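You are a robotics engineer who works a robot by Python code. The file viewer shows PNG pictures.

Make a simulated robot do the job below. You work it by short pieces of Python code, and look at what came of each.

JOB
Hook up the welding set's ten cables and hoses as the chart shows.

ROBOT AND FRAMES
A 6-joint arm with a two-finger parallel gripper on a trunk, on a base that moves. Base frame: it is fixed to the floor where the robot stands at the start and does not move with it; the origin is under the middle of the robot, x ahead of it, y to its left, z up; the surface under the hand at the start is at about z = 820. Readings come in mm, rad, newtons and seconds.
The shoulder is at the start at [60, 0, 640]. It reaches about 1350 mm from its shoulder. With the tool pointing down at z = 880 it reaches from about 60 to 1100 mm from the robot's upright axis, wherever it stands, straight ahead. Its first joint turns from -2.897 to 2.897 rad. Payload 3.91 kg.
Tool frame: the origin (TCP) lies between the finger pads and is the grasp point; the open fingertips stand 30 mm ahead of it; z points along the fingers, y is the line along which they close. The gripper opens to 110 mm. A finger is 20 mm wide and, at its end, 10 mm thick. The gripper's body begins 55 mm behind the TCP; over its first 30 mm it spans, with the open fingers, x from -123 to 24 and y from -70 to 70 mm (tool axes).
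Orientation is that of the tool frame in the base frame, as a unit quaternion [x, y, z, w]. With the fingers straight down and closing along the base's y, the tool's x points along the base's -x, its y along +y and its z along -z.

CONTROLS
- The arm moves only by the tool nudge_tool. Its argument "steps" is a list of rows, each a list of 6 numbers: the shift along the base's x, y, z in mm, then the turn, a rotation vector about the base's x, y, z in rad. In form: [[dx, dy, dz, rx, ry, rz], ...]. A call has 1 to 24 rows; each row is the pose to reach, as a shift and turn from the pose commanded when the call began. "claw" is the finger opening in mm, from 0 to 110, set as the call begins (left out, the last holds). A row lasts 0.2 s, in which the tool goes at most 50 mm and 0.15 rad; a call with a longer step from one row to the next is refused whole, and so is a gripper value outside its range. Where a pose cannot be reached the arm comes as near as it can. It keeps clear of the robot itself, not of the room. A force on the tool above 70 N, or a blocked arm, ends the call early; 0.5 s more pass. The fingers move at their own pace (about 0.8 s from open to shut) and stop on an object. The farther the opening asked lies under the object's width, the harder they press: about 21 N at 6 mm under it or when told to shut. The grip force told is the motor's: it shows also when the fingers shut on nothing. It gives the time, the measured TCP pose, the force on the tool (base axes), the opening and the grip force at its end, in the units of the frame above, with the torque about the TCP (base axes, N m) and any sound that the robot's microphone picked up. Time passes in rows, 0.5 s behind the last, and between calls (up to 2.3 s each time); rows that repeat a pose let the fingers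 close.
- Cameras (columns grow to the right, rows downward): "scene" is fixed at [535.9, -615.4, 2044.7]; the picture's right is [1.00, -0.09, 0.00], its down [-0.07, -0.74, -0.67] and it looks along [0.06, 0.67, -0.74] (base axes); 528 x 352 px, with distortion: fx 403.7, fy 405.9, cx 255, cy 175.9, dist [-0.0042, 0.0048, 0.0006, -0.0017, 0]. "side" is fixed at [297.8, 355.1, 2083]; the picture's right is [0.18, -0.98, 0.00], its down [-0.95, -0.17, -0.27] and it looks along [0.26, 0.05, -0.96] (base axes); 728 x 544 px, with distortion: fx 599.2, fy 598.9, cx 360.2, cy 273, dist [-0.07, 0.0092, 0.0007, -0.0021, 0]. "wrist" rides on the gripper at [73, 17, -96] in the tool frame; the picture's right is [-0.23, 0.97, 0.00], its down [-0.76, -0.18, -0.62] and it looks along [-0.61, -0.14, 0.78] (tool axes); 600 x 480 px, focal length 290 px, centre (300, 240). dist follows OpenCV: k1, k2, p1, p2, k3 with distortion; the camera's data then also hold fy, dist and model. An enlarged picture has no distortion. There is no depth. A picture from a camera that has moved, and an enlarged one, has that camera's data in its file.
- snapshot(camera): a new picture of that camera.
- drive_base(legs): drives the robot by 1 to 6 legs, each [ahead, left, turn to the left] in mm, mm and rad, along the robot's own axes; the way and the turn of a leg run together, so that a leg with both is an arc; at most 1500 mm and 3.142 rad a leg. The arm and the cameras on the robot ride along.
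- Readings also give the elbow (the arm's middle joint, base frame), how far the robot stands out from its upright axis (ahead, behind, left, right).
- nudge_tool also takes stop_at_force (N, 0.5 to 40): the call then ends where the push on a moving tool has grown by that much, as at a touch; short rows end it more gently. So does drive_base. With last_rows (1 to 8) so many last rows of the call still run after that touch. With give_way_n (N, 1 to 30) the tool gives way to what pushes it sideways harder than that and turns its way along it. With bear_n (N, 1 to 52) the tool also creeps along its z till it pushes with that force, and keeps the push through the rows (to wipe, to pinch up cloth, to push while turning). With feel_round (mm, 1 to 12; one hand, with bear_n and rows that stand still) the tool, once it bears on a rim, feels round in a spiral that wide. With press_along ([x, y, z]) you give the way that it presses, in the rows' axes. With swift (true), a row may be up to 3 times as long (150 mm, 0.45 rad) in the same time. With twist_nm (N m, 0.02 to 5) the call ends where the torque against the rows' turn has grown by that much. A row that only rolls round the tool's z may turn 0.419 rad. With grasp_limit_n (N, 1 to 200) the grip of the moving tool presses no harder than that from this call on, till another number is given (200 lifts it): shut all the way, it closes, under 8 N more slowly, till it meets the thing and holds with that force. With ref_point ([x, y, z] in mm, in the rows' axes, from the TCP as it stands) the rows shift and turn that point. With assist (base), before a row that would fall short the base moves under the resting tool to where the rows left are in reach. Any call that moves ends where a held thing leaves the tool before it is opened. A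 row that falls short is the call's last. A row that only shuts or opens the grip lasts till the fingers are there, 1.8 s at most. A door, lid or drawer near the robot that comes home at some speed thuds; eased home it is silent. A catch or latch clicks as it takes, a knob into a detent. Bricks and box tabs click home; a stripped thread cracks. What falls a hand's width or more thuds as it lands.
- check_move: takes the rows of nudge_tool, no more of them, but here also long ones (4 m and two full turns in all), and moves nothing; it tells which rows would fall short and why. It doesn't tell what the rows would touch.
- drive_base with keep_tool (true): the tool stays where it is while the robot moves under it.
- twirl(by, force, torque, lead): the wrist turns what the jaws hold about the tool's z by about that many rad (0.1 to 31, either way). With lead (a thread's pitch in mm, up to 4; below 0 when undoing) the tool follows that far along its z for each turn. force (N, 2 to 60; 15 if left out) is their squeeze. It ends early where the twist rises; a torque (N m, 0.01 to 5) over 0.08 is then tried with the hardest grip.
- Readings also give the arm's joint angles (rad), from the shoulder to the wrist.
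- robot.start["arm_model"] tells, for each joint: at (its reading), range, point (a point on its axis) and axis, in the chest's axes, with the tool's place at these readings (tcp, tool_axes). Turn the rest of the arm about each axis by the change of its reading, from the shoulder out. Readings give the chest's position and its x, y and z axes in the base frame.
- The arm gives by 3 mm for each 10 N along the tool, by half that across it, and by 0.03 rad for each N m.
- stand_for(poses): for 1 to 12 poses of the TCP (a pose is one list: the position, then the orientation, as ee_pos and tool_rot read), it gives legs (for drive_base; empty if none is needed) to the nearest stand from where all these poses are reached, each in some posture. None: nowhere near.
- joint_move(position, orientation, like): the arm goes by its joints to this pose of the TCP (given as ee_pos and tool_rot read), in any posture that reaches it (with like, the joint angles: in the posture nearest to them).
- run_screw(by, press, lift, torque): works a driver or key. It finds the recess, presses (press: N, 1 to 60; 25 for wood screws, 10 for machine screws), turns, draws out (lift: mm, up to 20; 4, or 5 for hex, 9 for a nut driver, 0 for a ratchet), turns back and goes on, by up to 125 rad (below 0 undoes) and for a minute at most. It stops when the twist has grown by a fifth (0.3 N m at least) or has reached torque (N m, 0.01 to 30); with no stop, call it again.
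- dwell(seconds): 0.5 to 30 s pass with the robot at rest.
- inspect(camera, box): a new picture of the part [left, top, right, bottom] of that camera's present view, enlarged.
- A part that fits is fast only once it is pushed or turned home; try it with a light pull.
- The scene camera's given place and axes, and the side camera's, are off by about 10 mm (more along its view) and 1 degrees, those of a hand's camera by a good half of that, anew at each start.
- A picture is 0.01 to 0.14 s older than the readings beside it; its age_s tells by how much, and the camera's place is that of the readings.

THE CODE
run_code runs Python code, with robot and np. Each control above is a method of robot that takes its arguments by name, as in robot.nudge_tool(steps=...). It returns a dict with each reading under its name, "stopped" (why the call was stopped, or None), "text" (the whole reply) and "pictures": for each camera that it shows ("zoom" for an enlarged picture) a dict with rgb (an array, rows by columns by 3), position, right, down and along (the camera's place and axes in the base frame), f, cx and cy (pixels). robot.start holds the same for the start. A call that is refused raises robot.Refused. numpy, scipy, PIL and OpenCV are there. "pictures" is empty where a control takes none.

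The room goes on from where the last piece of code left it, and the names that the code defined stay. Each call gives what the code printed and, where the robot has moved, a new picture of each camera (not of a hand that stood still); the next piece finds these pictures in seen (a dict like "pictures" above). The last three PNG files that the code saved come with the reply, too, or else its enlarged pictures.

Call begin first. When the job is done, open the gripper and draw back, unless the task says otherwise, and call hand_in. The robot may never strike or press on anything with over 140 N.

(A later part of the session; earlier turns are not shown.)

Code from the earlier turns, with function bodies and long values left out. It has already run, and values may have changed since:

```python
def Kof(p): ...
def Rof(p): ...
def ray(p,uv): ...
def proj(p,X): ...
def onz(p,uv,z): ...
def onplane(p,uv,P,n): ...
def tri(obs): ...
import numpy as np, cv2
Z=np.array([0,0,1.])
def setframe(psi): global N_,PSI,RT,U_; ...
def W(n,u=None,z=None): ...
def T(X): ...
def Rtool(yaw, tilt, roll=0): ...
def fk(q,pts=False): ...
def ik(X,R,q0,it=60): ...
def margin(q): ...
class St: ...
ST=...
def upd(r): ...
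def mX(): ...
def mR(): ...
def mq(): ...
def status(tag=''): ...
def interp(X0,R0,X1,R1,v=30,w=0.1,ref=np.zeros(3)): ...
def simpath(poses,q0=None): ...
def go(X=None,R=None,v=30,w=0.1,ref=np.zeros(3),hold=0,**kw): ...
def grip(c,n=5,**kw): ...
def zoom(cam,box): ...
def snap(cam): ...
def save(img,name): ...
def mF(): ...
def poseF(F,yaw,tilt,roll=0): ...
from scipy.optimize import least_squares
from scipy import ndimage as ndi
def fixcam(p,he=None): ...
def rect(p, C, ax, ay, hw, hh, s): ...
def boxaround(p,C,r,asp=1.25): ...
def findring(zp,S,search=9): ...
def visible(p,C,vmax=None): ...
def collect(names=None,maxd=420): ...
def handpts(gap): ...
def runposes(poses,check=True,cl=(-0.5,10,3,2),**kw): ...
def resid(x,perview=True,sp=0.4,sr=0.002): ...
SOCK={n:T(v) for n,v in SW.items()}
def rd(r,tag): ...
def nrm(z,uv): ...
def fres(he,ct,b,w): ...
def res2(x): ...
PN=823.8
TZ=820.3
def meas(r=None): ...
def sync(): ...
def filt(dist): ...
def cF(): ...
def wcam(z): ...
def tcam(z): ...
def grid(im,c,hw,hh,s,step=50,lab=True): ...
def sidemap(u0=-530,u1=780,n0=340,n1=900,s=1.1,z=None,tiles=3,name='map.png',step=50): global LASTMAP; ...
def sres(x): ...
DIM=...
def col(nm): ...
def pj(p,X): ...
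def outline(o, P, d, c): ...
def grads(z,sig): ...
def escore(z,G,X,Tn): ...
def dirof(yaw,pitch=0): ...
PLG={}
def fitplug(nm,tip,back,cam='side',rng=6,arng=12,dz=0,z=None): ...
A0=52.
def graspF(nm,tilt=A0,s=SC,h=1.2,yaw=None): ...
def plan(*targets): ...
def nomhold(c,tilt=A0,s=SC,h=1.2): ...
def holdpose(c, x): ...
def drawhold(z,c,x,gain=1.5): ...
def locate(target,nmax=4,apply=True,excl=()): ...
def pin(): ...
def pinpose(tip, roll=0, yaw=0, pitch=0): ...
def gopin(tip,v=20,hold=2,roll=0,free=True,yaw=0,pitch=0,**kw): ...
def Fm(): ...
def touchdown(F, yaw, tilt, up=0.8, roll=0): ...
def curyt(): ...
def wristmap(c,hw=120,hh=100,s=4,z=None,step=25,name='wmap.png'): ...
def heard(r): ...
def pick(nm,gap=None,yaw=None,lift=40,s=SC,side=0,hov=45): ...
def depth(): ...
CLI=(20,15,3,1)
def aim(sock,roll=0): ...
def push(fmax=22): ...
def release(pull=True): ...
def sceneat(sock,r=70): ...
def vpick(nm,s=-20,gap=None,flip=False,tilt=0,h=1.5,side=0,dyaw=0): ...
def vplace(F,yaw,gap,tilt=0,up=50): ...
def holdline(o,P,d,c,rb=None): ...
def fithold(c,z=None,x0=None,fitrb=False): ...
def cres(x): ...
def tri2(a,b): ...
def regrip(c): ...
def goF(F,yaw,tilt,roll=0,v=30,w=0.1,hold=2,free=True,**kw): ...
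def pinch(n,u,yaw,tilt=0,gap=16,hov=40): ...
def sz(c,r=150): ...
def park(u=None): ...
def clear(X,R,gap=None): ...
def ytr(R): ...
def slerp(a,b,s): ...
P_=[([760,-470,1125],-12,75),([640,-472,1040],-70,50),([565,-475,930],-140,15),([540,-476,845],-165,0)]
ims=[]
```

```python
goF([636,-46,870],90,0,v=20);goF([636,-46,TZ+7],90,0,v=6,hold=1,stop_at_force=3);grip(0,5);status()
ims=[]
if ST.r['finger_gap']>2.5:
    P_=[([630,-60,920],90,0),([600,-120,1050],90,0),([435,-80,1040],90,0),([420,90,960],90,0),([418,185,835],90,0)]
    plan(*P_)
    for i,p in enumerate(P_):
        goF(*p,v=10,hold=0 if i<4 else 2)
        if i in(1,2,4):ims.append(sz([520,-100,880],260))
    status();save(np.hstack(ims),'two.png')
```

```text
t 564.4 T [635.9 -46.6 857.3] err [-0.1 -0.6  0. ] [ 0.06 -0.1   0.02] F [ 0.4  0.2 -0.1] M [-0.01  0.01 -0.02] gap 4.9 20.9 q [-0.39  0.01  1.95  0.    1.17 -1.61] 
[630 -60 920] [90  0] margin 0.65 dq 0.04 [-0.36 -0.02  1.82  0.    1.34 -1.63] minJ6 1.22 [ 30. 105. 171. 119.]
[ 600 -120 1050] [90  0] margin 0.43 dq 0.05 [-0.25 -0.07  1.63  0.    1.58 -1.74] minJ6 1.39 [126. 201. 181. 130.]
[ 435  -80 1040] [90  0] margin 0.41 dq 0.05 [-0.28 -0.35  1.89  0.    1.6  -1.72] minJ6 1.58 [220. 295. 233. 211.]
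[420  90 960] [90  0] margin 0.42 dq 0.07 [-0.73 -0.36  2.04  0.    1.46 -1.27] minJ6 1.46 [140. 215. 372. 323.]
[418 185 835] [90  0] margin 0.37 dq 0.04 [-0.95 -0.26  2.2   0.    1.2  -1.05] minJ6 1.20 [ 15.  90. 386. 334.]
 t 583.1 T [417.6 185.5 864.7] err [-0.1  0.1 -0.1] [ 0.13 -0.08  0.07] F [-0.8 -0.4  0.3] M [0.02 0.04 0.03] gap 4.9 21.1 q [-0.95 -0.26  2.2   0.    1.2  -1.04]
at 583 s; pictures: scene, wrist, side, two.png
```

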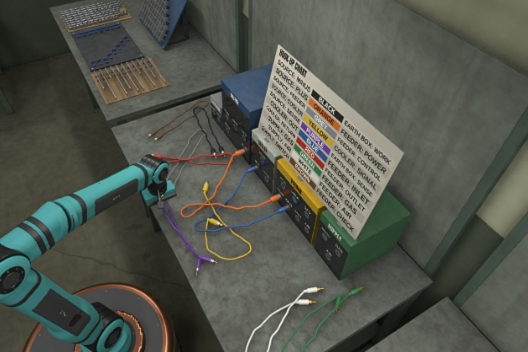

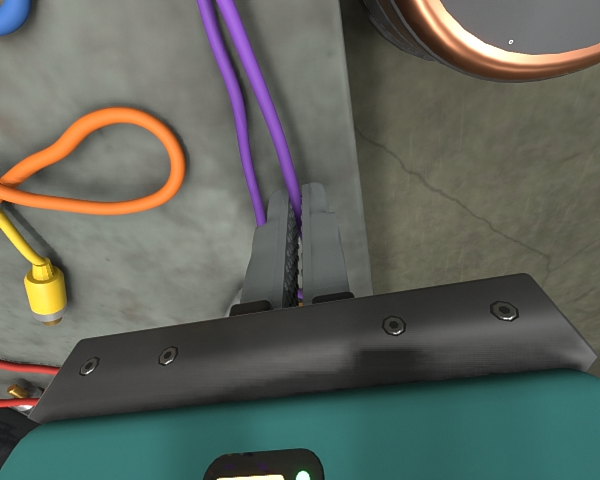

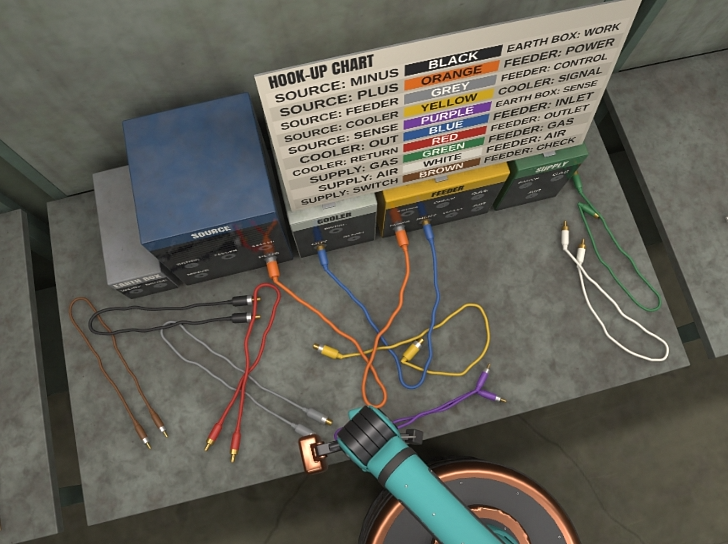

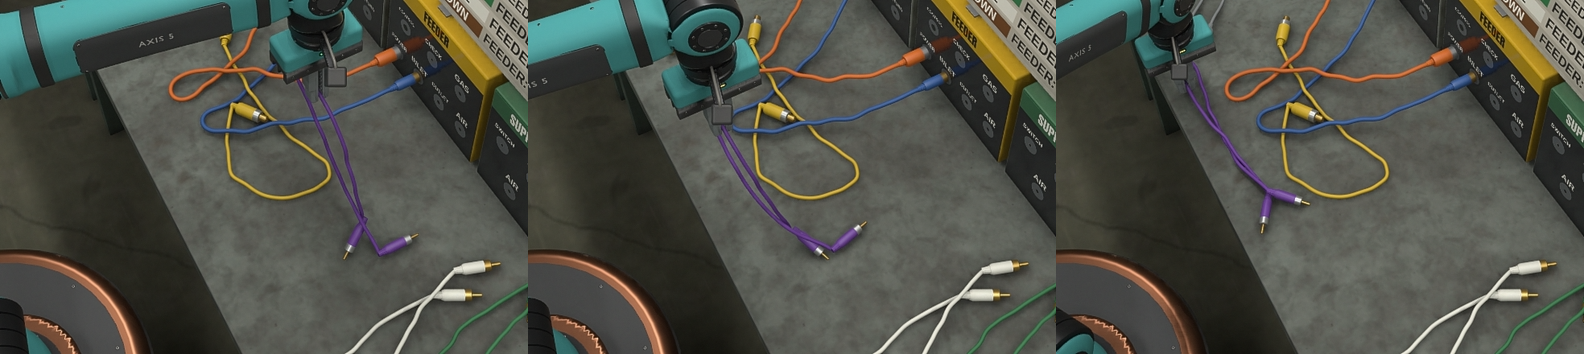

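```python
goF([420,180,825],90,0,v=6,hold=1);grip(18,4);goF([420,180,890],90,0,v=12,hold=0)
park(0);sidemap(-530,330,370,860,s=1.6,tiles=3,step=50);
a=fitplug('white1',(766,-362),(712,-345),rng=8);b=fitplug('white2',(712,-392),(660,-368),rng=8);save(np.hstack([a,b]),'plugs.png')
```

```text
white1 [ 747.3 -360.5  828.3] -20.0 0.72
white2 [ 697.3 -384.1  828.3] -29.3 0.71
at 591 s; pictures: scene, wrist, side, map.png, plugs.png
```

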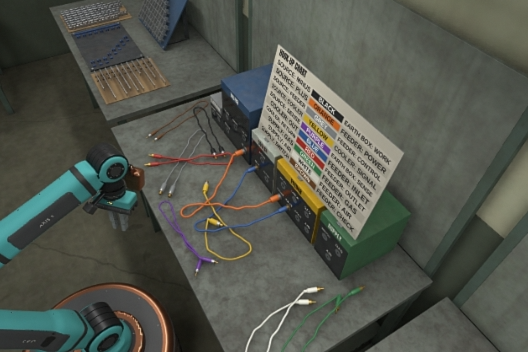

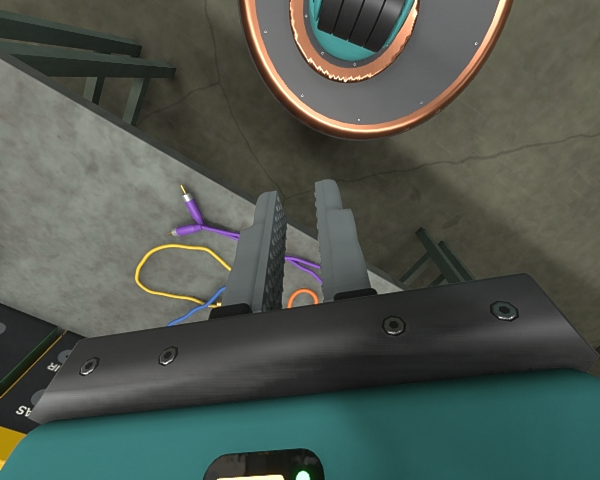

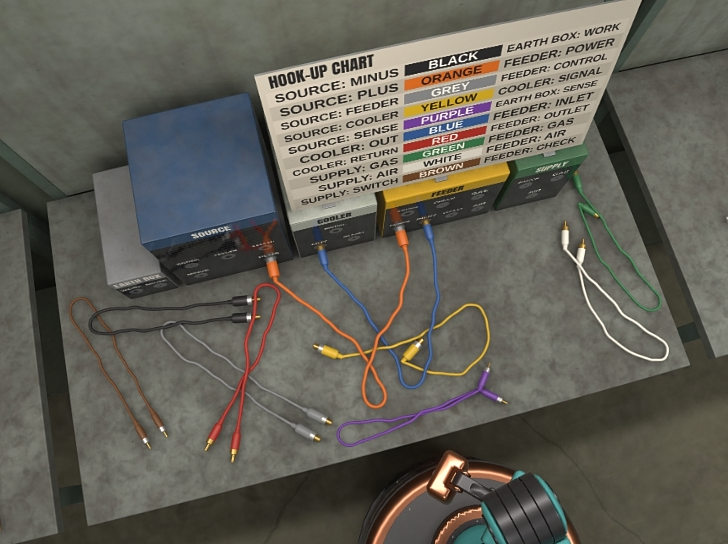

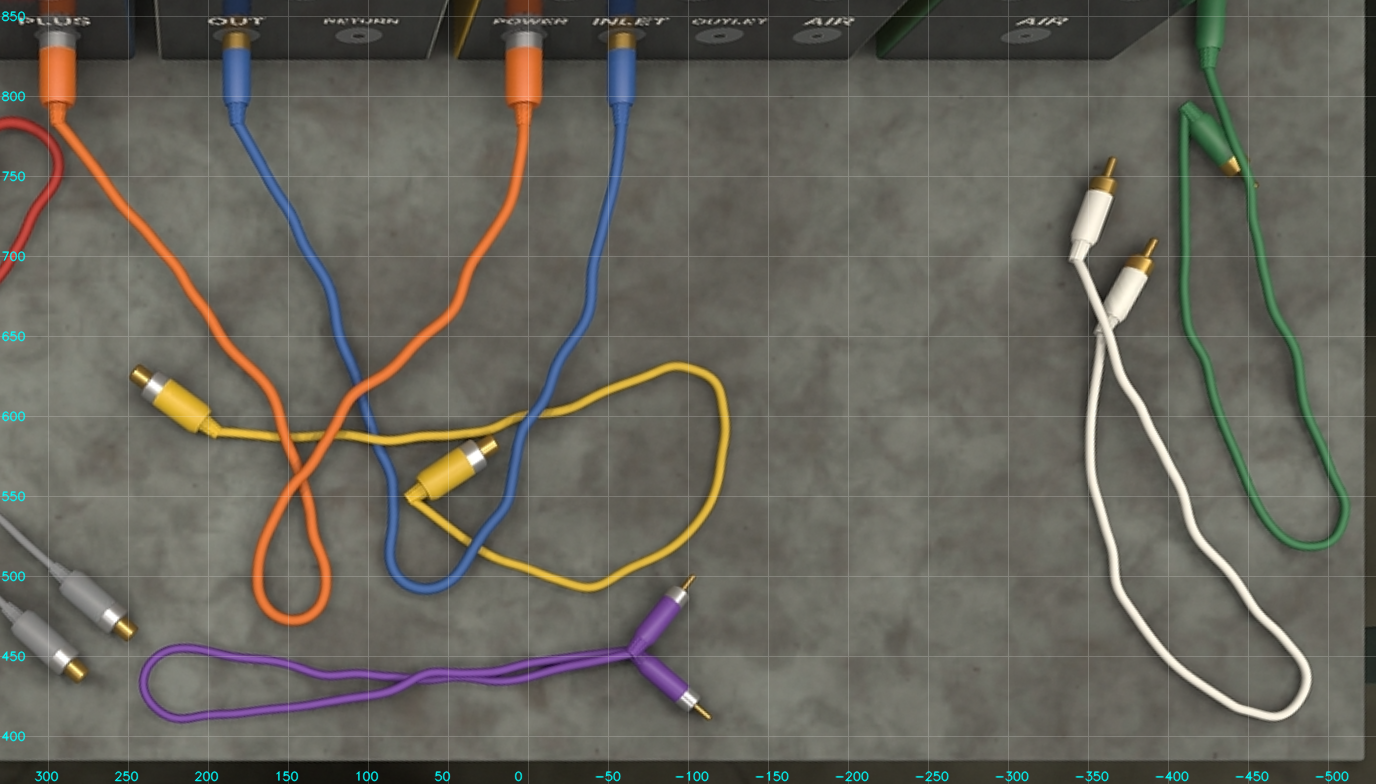

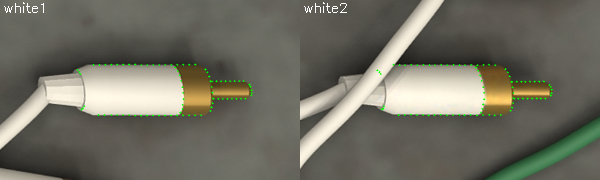

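```python
lib19=r'''
def refit(nm,tilt=15,h=110,yaw=None,rng=8):
    g=PLG[nm];y=g['yaw'] if yaw is None else yaw;d=T(dirof(g['yaw']));L=DIM[col(nm)][2]
    F=g['P']-15*T(dirof(y));F[2]=TZ+h
    while clear(*poseF(F,y,tilt))[3]<12 and tilt<45: tilt+=5
    goF(F,y,tilt,v=35,w=.12,hold=3)
    return fitplug(nm,(g['P']+L*d)[:2],(g['P']-30*d)[:2],cam='wrist',rng=rng,arng=16)
'''
open('/workdir/lib19.py','w').write(lib19);exec(lib19)
F=graspF('white1');y=PLG['white1']['yaw']
plan(([600,-330,1020],y,15),(F+[0,0,110],y,15),(F+[0,0,45],y,A0),(F,y,A0),(F+[0,0,60],y,A0),([730,-170,900],0,A0),([790,-168,871],0,A0))
goF([600,-330,1020],y,15,v=45,w=.13,hold=0)
im=refit('white1');save(im,'plugs.png')
a=pick('white1',lift=70)
if a is not None:
    a=fithold('white',x0=ST.hold,fitrb=True)
    goF([740,-170,905],0,A0,v=12,hold=0)
    b=aim('fAIR');save(np.hstack([a,b]),'hold.png')
```

```text
[ 600 -330 1020] [-20.  15.] margin 0.13 dq 0.10 [ 0.1  -0.05  1.68  0.05  1.25 -0.19] minJ6 1.25 [197. 276. 208. 150.]
[ 726. -353.  939.] [-20.  15.] margin 0.78 dq 0.04 [ 0.04  0.16  1.59  0.03  1.13 -0.12] minJ6 1.13 [116. 195.  82.  -5.]
[ 726. -353.  874.] [-20.  52.] margin 0.53 dq 0.24 [ 0.07  0.02  2.03  0.54  0.22 -0.61] minJ6 0.22 [46. 67. 83.  4.]
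[ 726. -353.  829.] [-20.  52.] margin 0.48 dq 0.18 [ 0.07  0.05  2.09  0.83  0.15 -0.91] minJ6 0.15 [ 1. 22. 86. 72.]
[ 726. -353.  889.] [-20.  52.] margin 0.51 dq 0.22 [ 0.07  0.01  2.02  0.48  0.24 -0.55] minJ6 0.19 [31. 52. 86. 72.]
[ 730 -170  900] [ 0. 52.] margin 0.47 dq 0.08 [-0.13 -0.08  2.09  0.75  0.33 -0.91] minJ6 0.25 [63. 84. 86. 73.]
[ 790 -168  871] [ 0. 52.] margin 0.49 dq 0.04 [-0.17  0.03  2.03  0.81  0.28 -0.95] minJ6 0.28 [43. 64. 28. 20.]
white1 [ 746.1 -360.   828.3] -19.9 0.69
touch True corner height 0.2 [ 0.9 -0.5  0.7]
gripped t 603.6 T [ 703.1 -343.2  846.4] err [ 1.3  0.7 -1.6] [0.11 0.12 0.15] F [0.7 0.3 1. ] M [-0.   -0.01  0.  ] gap 14.8 21.6 q [ 0.06  0.04  2.09  0.82  0.15 -0.9 ] 
hold white [ 0.15  0.03  0.23 -0.35  0.  ] rb 6.38 score 0.70
hold white [ 0.12  0.18  0.14 -0.07  0.  ] rb 6.42 score 0.64
hold white [ 0.14  0.25  0.09 -0.3   0.  ] rb 6.39 score 0.70
hold white [ 0.15  0.07  0.27 -0.21  0.  ] rb 6.37 score 0.71
locate [ 0.32 -0.1   0.89] [('fOUTLET', 1.0, [0.18, -0.97]), ('uAIR', 1.0, [-0.16, -0.81])]
pin [-5.01  0.47  0.86] [ 1.     0.001 -0.004]
locate [ 0.33 -0.52 -0.46] [('fOUTLET', 1.0, [0.61, 0.38]), ('uAIR', 1.0, [0.24, 0.56])]
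pin [-3.67 -0.4  -0.25] [ 1. -0.  0.]
locate [ 0.36 -0.29 -0.16] [('fOUTLET', 1.0, [0.38, 0.08]), ('uAIR', 1.0, [-0.01, 0.26])]
pin [-3.64 -0.39 -0.23] [ 1. -0.  0.]
locate [-0.64  0.24 -0.23] [('fOUTLET', 1.0, [-0.39, 0.25]), ('uAIR', 1.0, [0.28, 0.44])]
pin [-4.64  0.14 -0.29] [ 1. -0.  0.]
at 614 s; pictures: scene, wrist, side, plugs.png, hold.png
```

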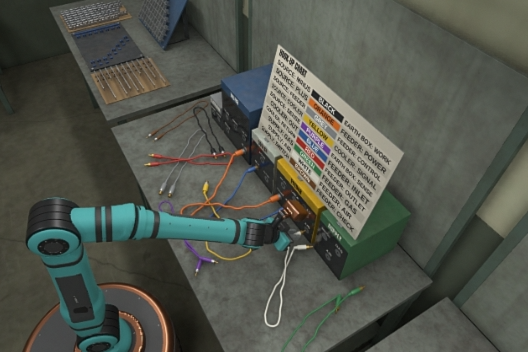

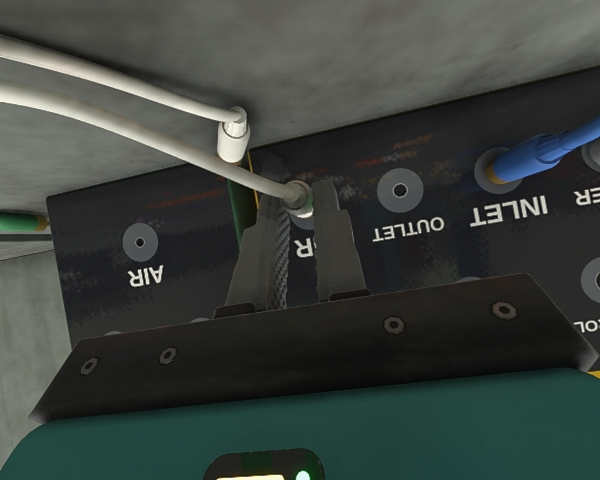

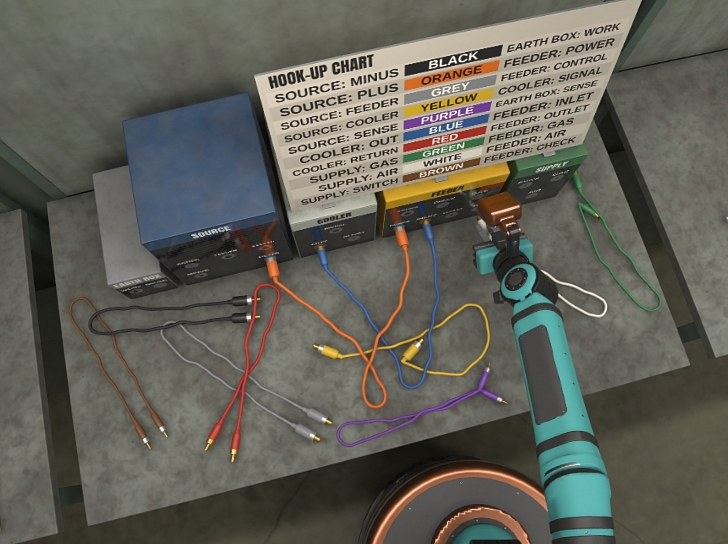

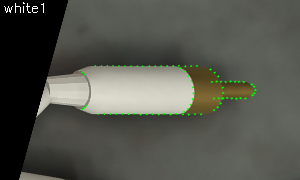

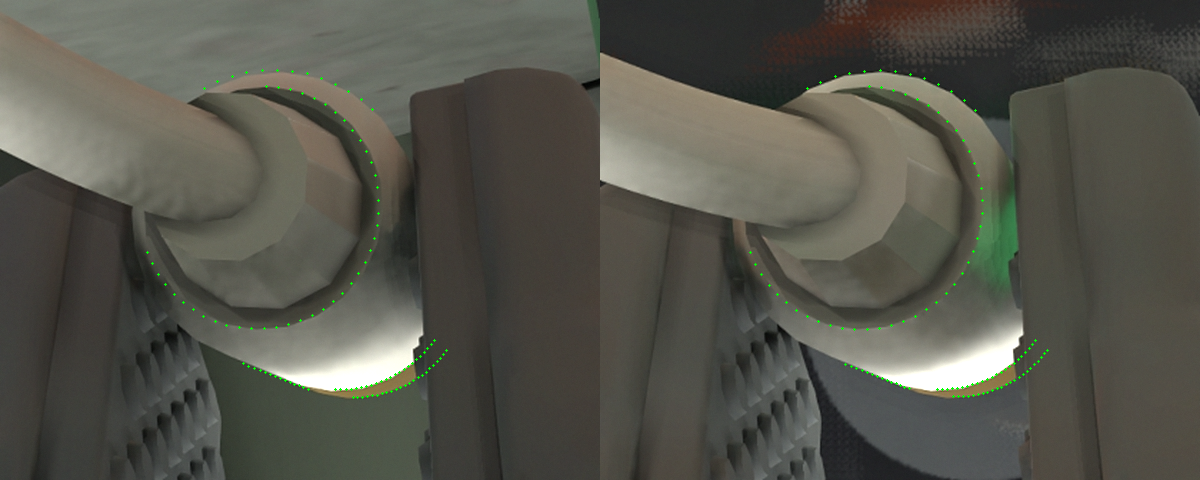

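```python
ok=push();print(ok)
if ok and release():
    goF([700,-170,980],0,40,v=25,hold=0);save(sz([770,-200,850],110),'look.png')
    park(0);sidemap(-530,50,370,860,s=2,tiles=2,step=25)
```

```text
first [ 3.3 -0.7 -1.6] [-4.4 -0.1  1.6] None
  cmd 12.0 [ 7.3  0.3 -1.5] [-10.8   1.8   0.9] 0.16 []
  cmd 14.0 [ 7.9  0.5 -1.5] [-13.8   1.6   0.8] 0.19 []
  cmd 16.0 [11.8  1.3 -0.2] [-10.    1.    0.8] 0.13 ['heard: snap']
  cmd 18.0 [13.9 -0.3 -0.5] [-13.2   0.8   0.5] 0.16 []
  cmd 20.0 [13.9 -0.4 -0.6] [-20.7   1.5   0.4] 0.3 []
True
pull 2 [12.9 -0.5 -1. ] [ 3.8 -0.8  1.1] []
released t 627.9 T [ 765.5 -166.7  918.5] err [-0.6  1.4 -0.9] [ 0.08 -0.12 -0.12] F [-0.  -0.3  0.4] M [-0.02 -0.02  0.02] gap 28.7 0.1 q [-0.17  0.    2.    0.7   0.32 -0.83]
at 634 s; pictures: scene, wrist, side, look.png, map.png
```

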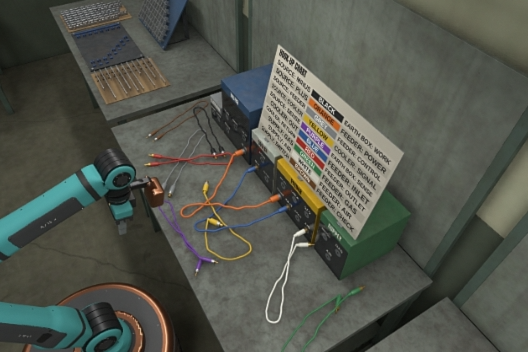

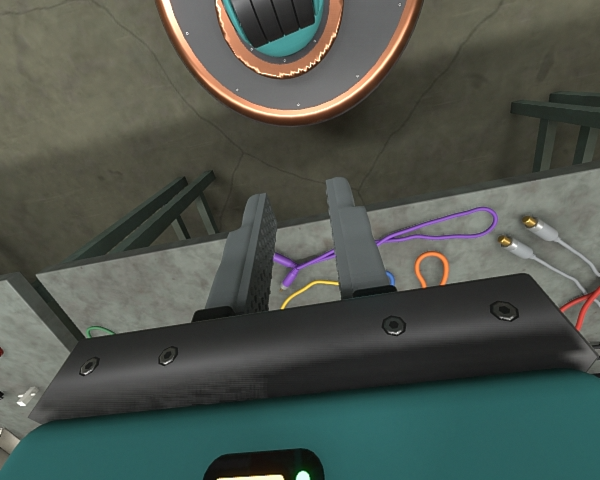

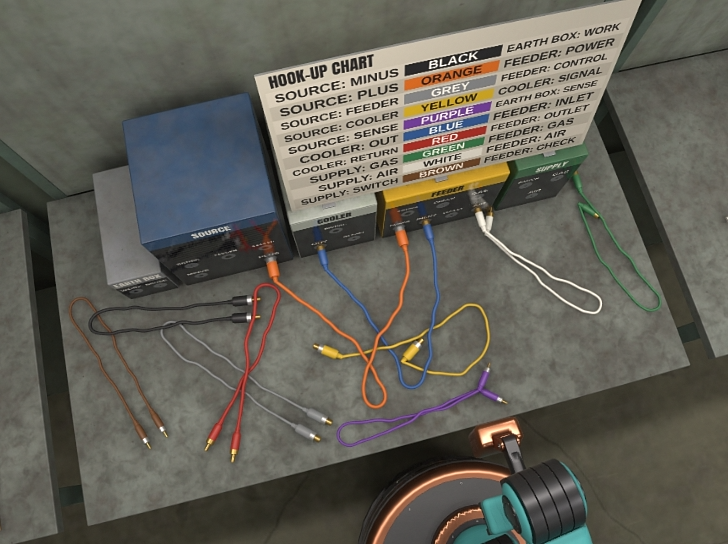

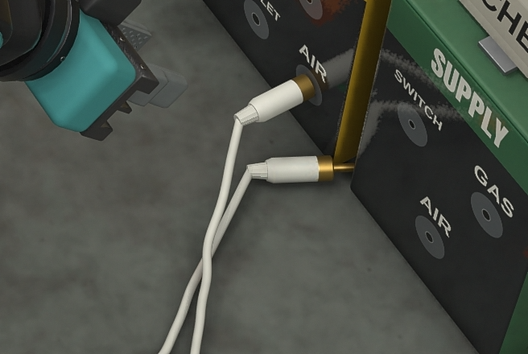

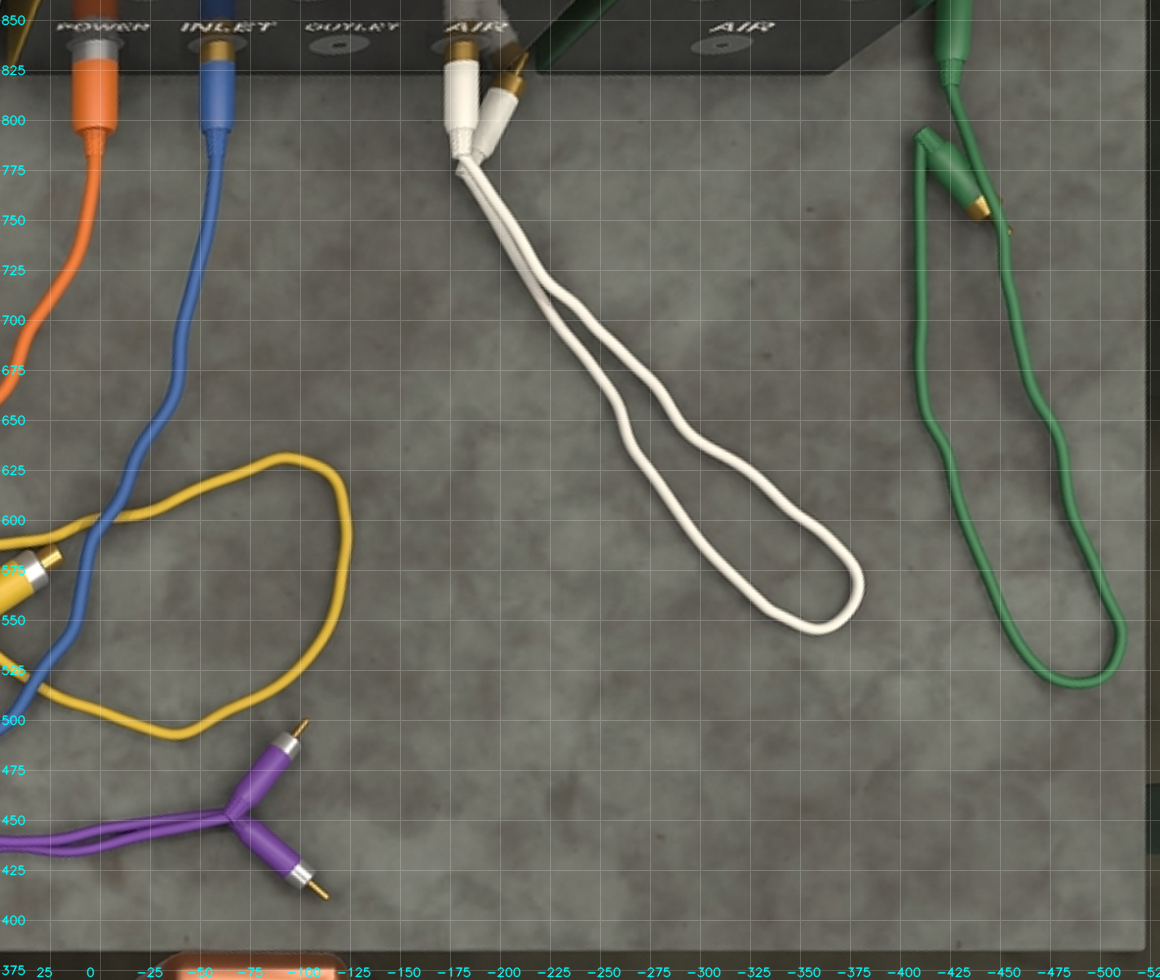

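```python
goF([600,-260,1000],22,0,v=45,w=.13,hold=0,claw=20)
goF([650,-261,915],22,0,v=30)
wristmap((650,-260),hw=60,hh=50,s=4,z=TZ+3,step=10,name='wmap.png')
ok=pinch(648,-261.5,20,gap=20);print(ok)
if ok:
    goF([590,-250,TZ+5],20,0,v=8,hold=0)
    goF([500,-215,TZ+4],22,0,v=8,hold=2);a=sz([620,-200,840],200)
    go(ST.X-Z*2,hold=1,cl=(-5,6,3,2));grip(18,4,cl=(-5,6,3,2));goF(cF()+[0,0,40],22,0,v=10,hold=0)
    goF([640,-170,960],10,10,v=30,claw=29);b=sz([620,-200,840],200);save(np.hstack([a,b]),'two.png');wristmap((660,-180),name='wmap2.png')
```

```text
touch True 0.3
pinched t 645.3 T [ 648.9 -261.8  850.1] err [ 0.9 -0.4 -1.1] [ 0.33 -0.36 -0.11] F [0.  0.  0.2] M [-0.03 -0.04  0.03] gap 4.9 21.1 q [-0.04  0.11  1.85  0.    1.18 -0.73] 
True
at 656 s; pictures: scene, wrist, side, wmap.png, two.png, wmap2.png
```

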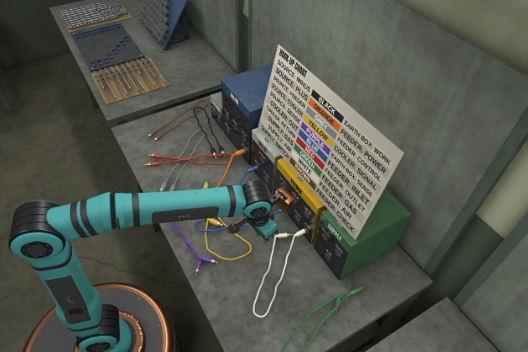

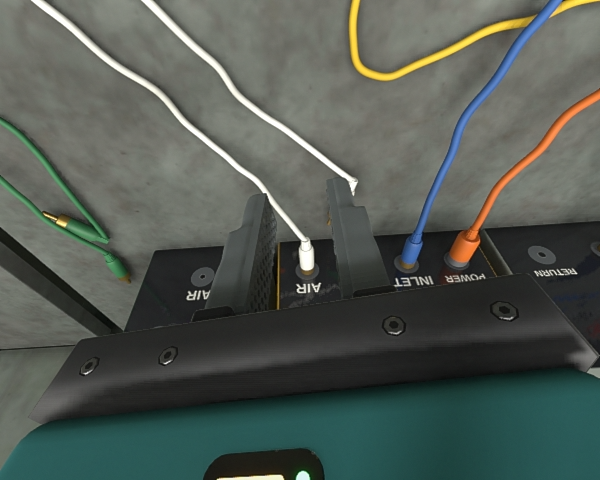

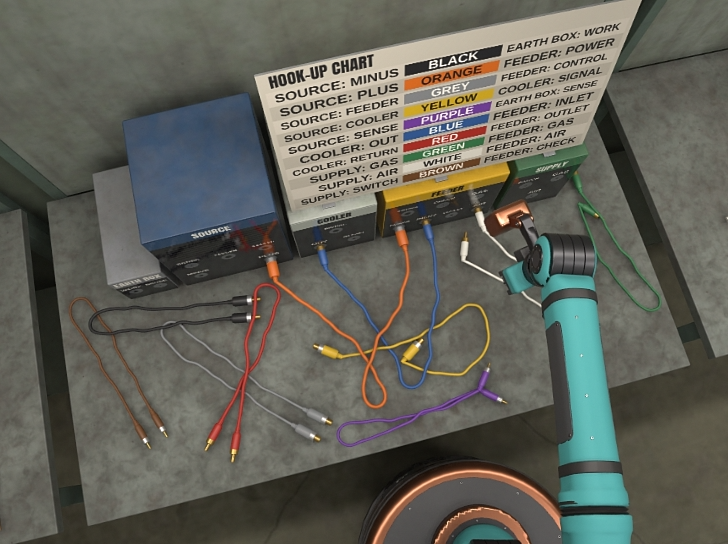

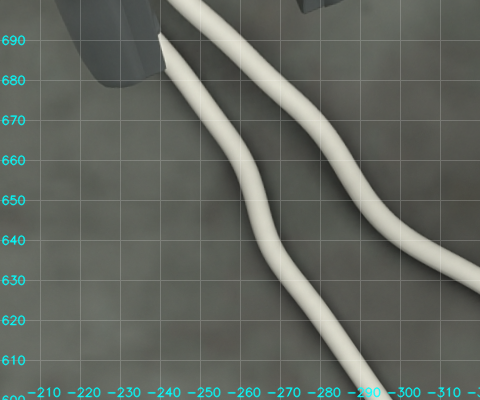

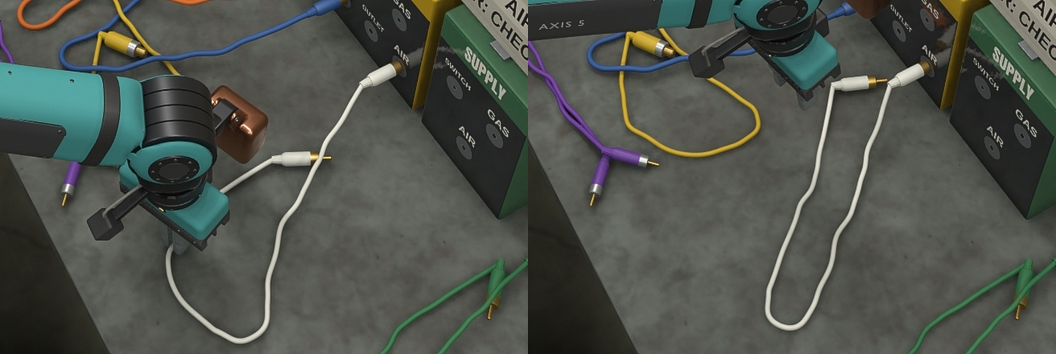

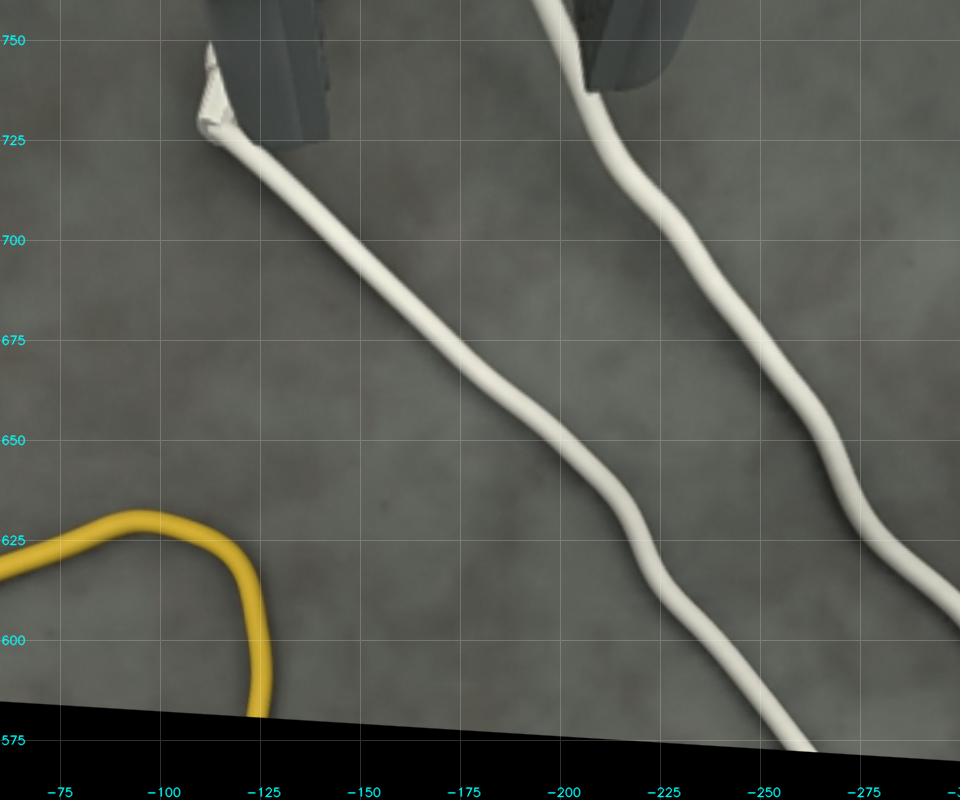

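```python
PLG['white2']=dict(P=np.array([780,-126,TZ+8.]),yaw=-15.)
im=refit('white2',tilt=30,h=120,rng=8);save(im,'plugs.png')
F=graspF('white2');y=PLG['white2']['yaw']
plan((F+[0,0,60],y,A0),(F,y,A0),(F+[-20,0,90],y,A0),([735,-290,925],0,A0),([790,-294,871],0,A0))
```

```text
white2 [ 774.8 -132.2  828.3] -22.2 0.44
[ 754. -124.  889.] [-22.  52.] margin 0.49 dq 0.41 [-0.37 -0.05  2.08 -0.86  0.35  1.03] minJ6 0.35 [61. 82. 50. 31.]
[ 754. -124.  829.] [-22.  52.] margin 0.42 dq 0.18 [-0.37 -0.    2.15 -1.16  0.28  1.36] minJ6 0.28 [ 1. 22. 55. 43.]
[ 734. -124.  919.] [-22.  52.] margin 0.43 dq 0.14 [-0.37 -0.1   2.07 -0.74  0.39  0.91] minJ6 0.30 [24. 45. 60. 48.]
[ 735 -290  925] [ 0. 52.] margin 0.50 dq 0.48 [ 0.07 -0.01  1.97  0.88  0.5  -1.13] minJ6 0.27 [ 92. 113.  76.  65.]
[ 790 -294  871] [ 0. 52.] margin 0.60 dq 0.04 [ 0.03  0.1   1.95  1.    0.42 -1.25] minJ6 0.42 [43. 64. 28. 20.]
at 658 s; pictures: scene, wrist, side, plugs.png
```

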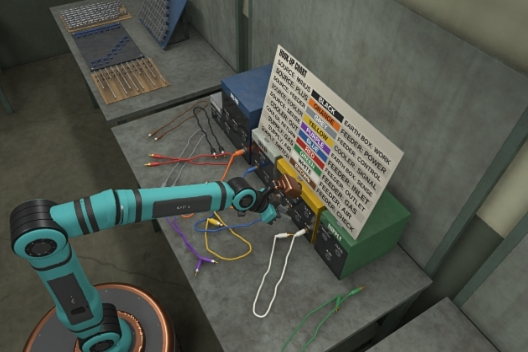

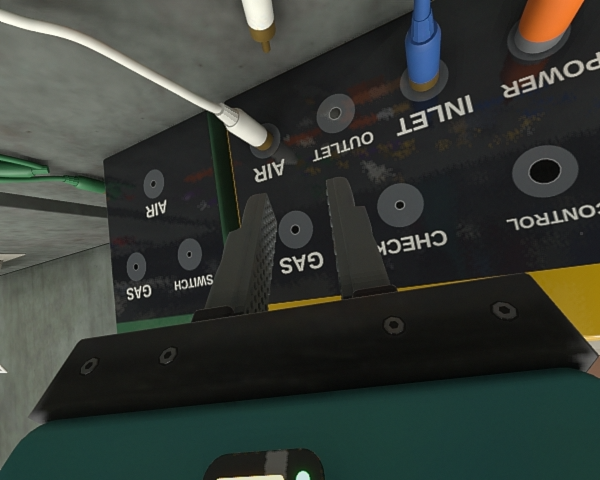

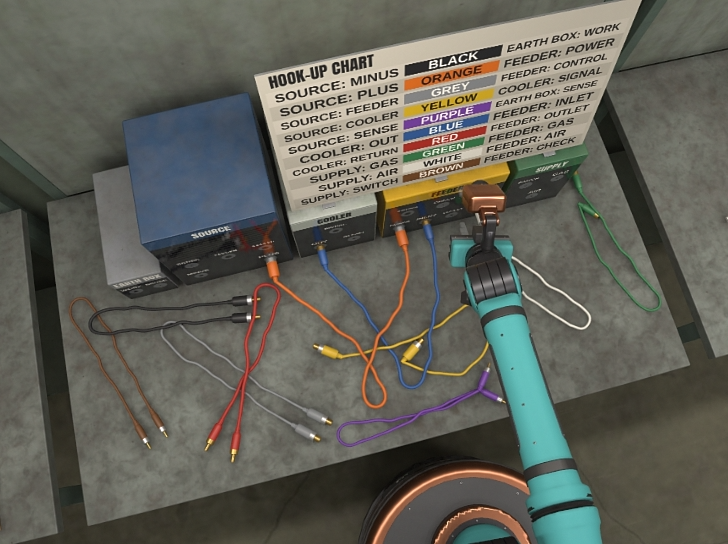

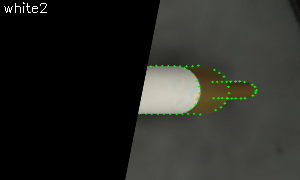

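```python
goF([715,-108,930],-22,30,v=20,hold=3)
im=fitplug('white2',(789,-138),(740,-118),cam='wrist',rng=4,arng=8);save(im,'plugs.png')
a=pick('white2',lift=0,hov=60)
if a is not None:
    y=PLG['white2']['yaw']
    goF(cF()+[-25,8,90],y,A0,v=10,hold=0)
    goF([735,-290,925],0,A0,v=12,hold=0)
    b=aim('uAIR');save(np.hstack([a,b]),'hold.png')
```

```text
white2 [ 776.1 -131.8  828.3] -22.1 0.67
touch True corner height -0.2 [ 0.6 -0.1  1.8]
gripped t 666.4 T [ 732.2 -114.7  848. ] err [-0.7 -0.1  0.4] [0. 0. 0.] F [-0.5 -0.3  0.3] M [ 0.03 -0.03  0.02] gap 14.6 21.1 q [-0.37 -0.01  2.15 -1.15  0.28  1.34] 
hold white [ 0.02  0.11  0.11 -0.33  0.  ] rb 6.39 score 0.74
hold white [-0.23  0.33 -0.1  -0.12  0.  ] rb 6.52 score 0.63
hold white [-0.24  0.39 -0.08 -0.15  0.  ] rb 6.53 score 0.58
no rings
pin [-5.47 -0.56 -0.31] [ 1.    -0.002  0.003]
at 676 s; pictures: scene, wrist, side, plugs.png, hold.png
```

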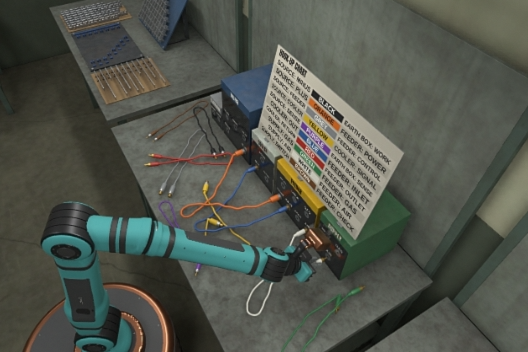

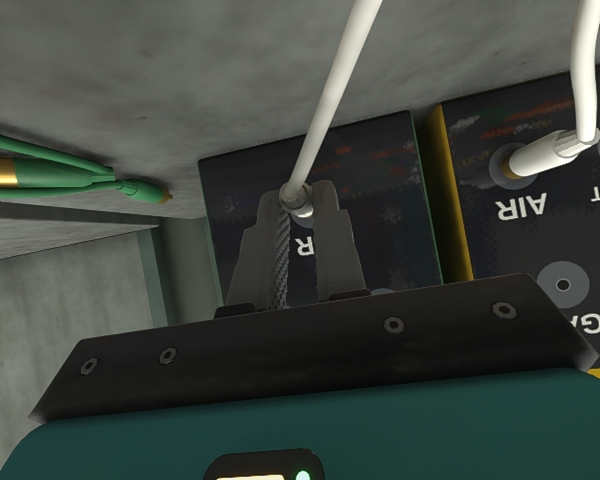

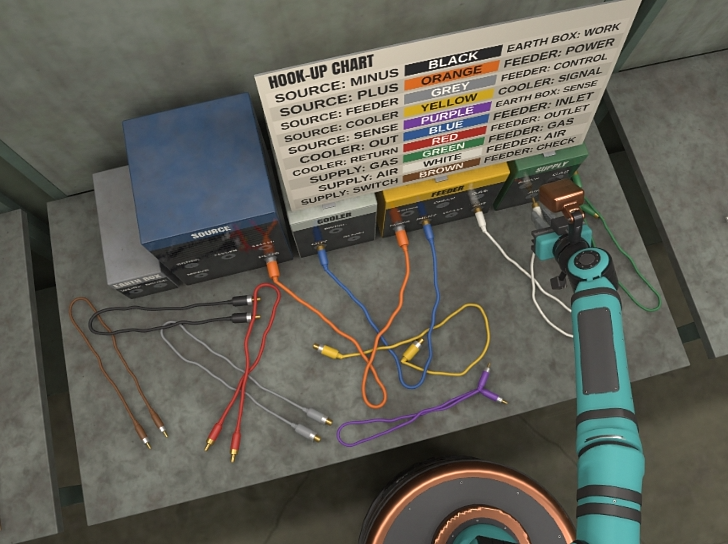

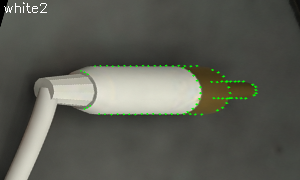

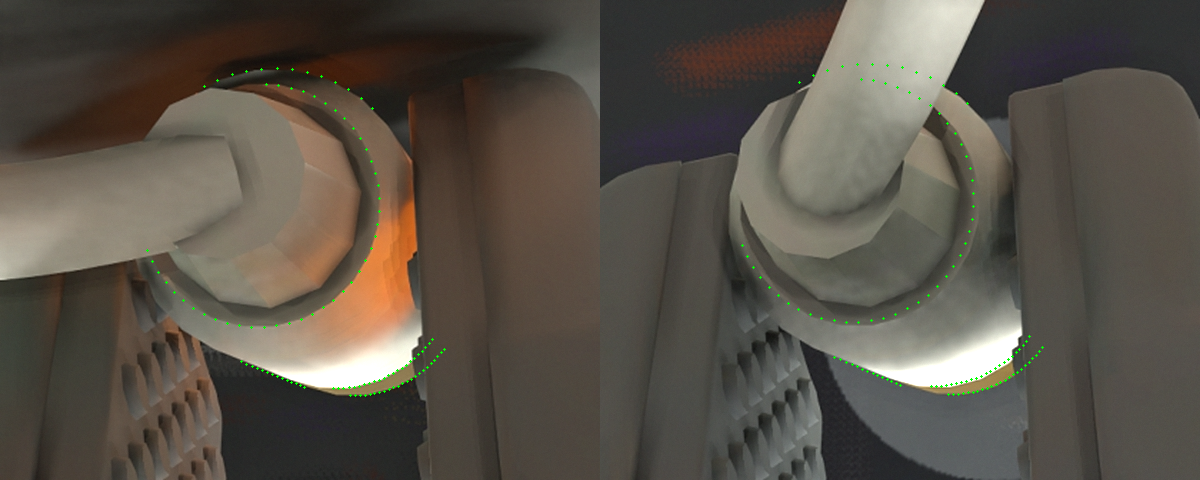

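```python
lib20=r'''
def ringpts(zp,S):
    s=10;hw=20;C=W(S)
    im=rect(zp,C,-U_,-Z,hw,hw,s).astype(np.float32);g=cv2.GaussianBlur(im.mean(2),(0,0),1.2);c=hw*s-.5
    th=np.linspace(0,2*np.pi,120,endpoint=False);rs=np.arange(10,18,.04)
    yy,xx=c+np.outer(np.sin(th),rs*s),c+np.outer(np.cos(th),rs*s)
    pr=ndi.map_coordinates(g,[yy,xx],order=1);dd=-np.gradient(ndi.gaussian_filter1d(pr,3,axis=1),axis=1)
    dd[:,(rs<11.8)|(rs>16.2)]=0;j=dd.argmax(1);out=[]
    uv=pj(zp,C-np.outer(np.cos(th)*rs[j],U_)-np.outer(np.sin(th)*rs[j],Z))
    for i,k in enumerate(j):
        a=pr[i,k-35:k-10];b=pr[i,k+10:k+35]
        if not(4<uv[i,0]<zp['rgb'].shape[1]-5 and 4<uv[i,1]<zp['rgb'].shape[0]-5):continue
        st=a.mean()-b.mean()
        if st>10 and a.std()<.12*st and b.std()<.15*st and b.mean()>3 and 1.35<a.mean()/b.mean()<4.5: out.append(S+[0,-np.cos(th[i])*rs[k],-np.sin(th[i])*rs[k]])
    return np.array(out).reshape(-1,3)
def locate(target,nmax=4,apply=True,excl=()):
    p=wcam(snap('wrist'));o=T(p['position']);P=[];Cn=[];Wt=[];nmz=[];n=0
    for nm in sorted(SOCK,key=lambda n:np.linalg.norm(SOCK[n]-SOCK[target])):
        C=W(SOCK[nm]);uv=proj(p,C)[0];dist=np.linalg.norm(SOCK[nm]-SOCK[target])
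        if nm in excl or dist>190 or not(8<uv[0]<592 and 8<uv[1]<(345-0.13*uv[0])):continue
        zp=wcam(zoom('wrist',np.clip(boxaround(p,C,22),0,[600,480,600,480])))
        q=ringpts(zp,SOCK[nm])
        if len(q)<12:continue
        P.append(q);Cn.append(np.tile(SOCK[nm],(len(q),1)));Wt.append(np.full(len(q),1/(1+dist/80)));nmz+=[nm]*len(q);n+=len(q)/120
        if n>=nmax*.7:break
    if not P: print('no rings');return None
    P=np.vstack(P);Cn=np.vstack(Cn);Wt=np.concatenate(Wt);V=P-o;nmz=np.array(nmz)
    def rr(t):
        v=V+np.cross([t[3]*1e-3,0,0],V);Q=o+t[:3]+v*((PN-o[0]-t[0])/v[:,0])[:,None];return np.hypot(*(Q-Cn)[:,1:].T)-RR
    def f(t,sg):
        e=rr(t)/sg;return np.r_[np.sign(e)*np.sqrt(np.log1p(e*e))*Wt*.7,t[0]/0.7,t[1:3]/2,t[3]/2]
    t=np.zeros(4)
    for sg in(1.,.4,.15): t=least_squares(f,t,args=(sg,)).x
    e=np.abs(rr(t))<.2;info={str(k):(int(e[nmz==k].sum()),int((nmz==k).sum())) for k in dict.fromkeys(nmz)}
    print('locate',t.round(2),info)
    if e.sum()<28: print('weak');return None
    if apply: ST.X=ST.X+W(t[:3]);ST.var=0.02
    return t[:3]
RR=13.97
def fine(sock=None):
    sock=sock or ST.sock;S_=SOCK[sock]
    for k in range(4):
        t=locate(sock,3);e=pin()[0]-S_;print('pin',e.round(2))
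        if t is None or np.hypot(e[1],e[2])<0.4 or k==3:break
        gopin(np.r_[S_[0]-4,(S_+0.2*e)[1:]],v=3,hold=3,free=False,roll=ST.roll,cl=CLI)
    return t is not None and np.hypot(e[1],e[2])<0.8
def aim(sock,roll=0):
    ST.sock=sock;ST.roll=roll;S_=SOCK[sock];ST.aimed=False
    im=fithold(ST.c,x0=ST.hold)
    gopin(S_+[-22,0,6],v=20,hold=2,roll=roll,cl=CLI)
    if ST.r['stopped']: return im
    gopin(S_+[-5,0,0],v=8,hold=3,roll=roll,cl=CLI)
    if ST.r['stopped']: return im
    im=fithold(ST.c,x0=ST.hold);ST.aimed=fine();return im
'''
open('/workdir/lib20.py','w').write(lib20);exec(lib20)
if fine():
    ok=push();print(ok)
save(sz(SOCK['uAIR']+[-20,0,10],70),'look.png')
```

```text
locate [ 0.02 -0.2   0.79  0.74] {'uAIR': (27, 34), 'fAIR': (75, 91)}
pin [-5.45 -0.76  0.48]
locate [ 0.01 -0.17 -0.57  3.68] {'uAIR': (24, 31), 'fAIR': (68, 91)}
pin [-3.99 -0.32 -0.47]
locate [-0.08 -0.18  0.21  3.7 ] {'uAIR': (26, 32), 'fAIR': (67, 92)}
pin [-4.08 -0.25  0.11]
first [ 3.7  1.2 -0.3] [-3.9  0.4  1. ] None
  cmd 12.0 [8.9 0.5 0.2] [-8.7  1.2  1. ] 0.11 []
  cmd 14.0 [ 9.2 -1.   0.3] [-12.3   0.5   0.7] 0.22 []
  cmd 16.0 [12.   0.6 -0. ] [-10.2  -0.    0.3] 0.19 ['heard: snap']
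  cmd 18.0 [13.7  0.2  0.1] [-10.5  -0.3  -0.1] 0.2 []
  cmd 20.0 [13.7 -0.1 -0.1] [-17.9   0.4  -1. ] 0.33 []
True
at 686 s; pictures: scene, wrist, side, look.png
```

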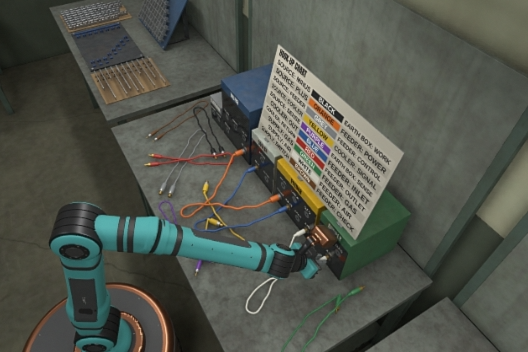

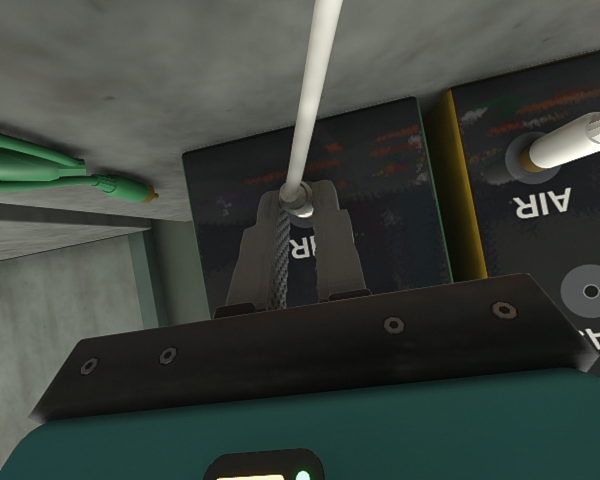

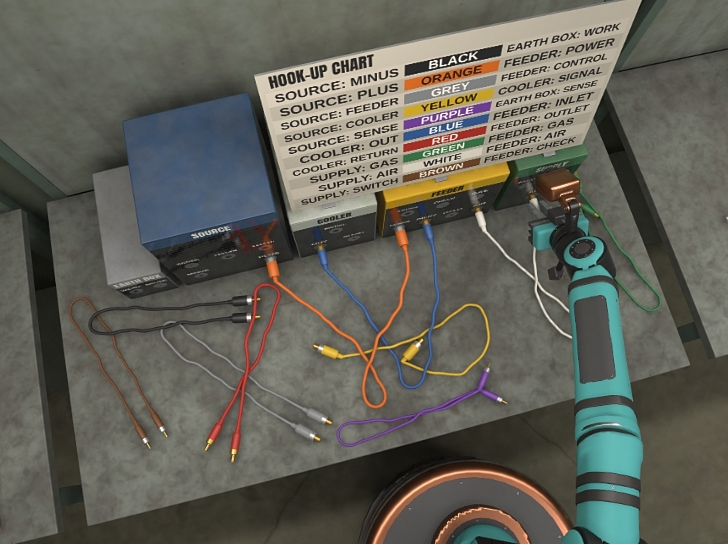

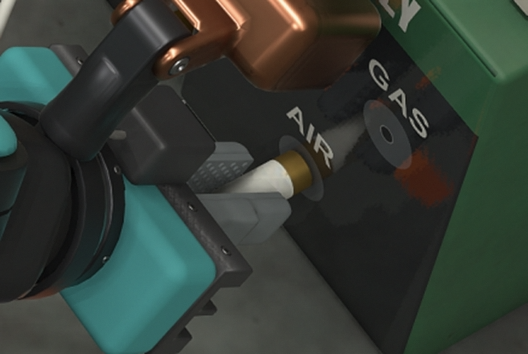

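```python
DIM['white']=DIM['green']=(8,2.75,14)
if release():
    goF([700,-290,980],0,40,v=25,hold=0)
    park(-200);sidemap(200,780,390,880,s=2.2,tiles=3,step=50,name='map2.png');sidemap()
```

```text
pull 2 [12.9 -0.3 -0.1] [ 3.8 -0.4  0.3] []
released t 691.4 T [ 766.7 -293.9  921.3] err [-0.3  0.2  1. ] [ 0.06  0.2  -0.  ] F [ 0.6 -0.5  1.1] M [-0.02 -0.   -0.01] gap 28.7 0.0 q [ 0.03  0.08  1.91  0.88  0.47 -1.12]
at 697 s; pictures: scene, wrist, side, map2.png, map.png
```

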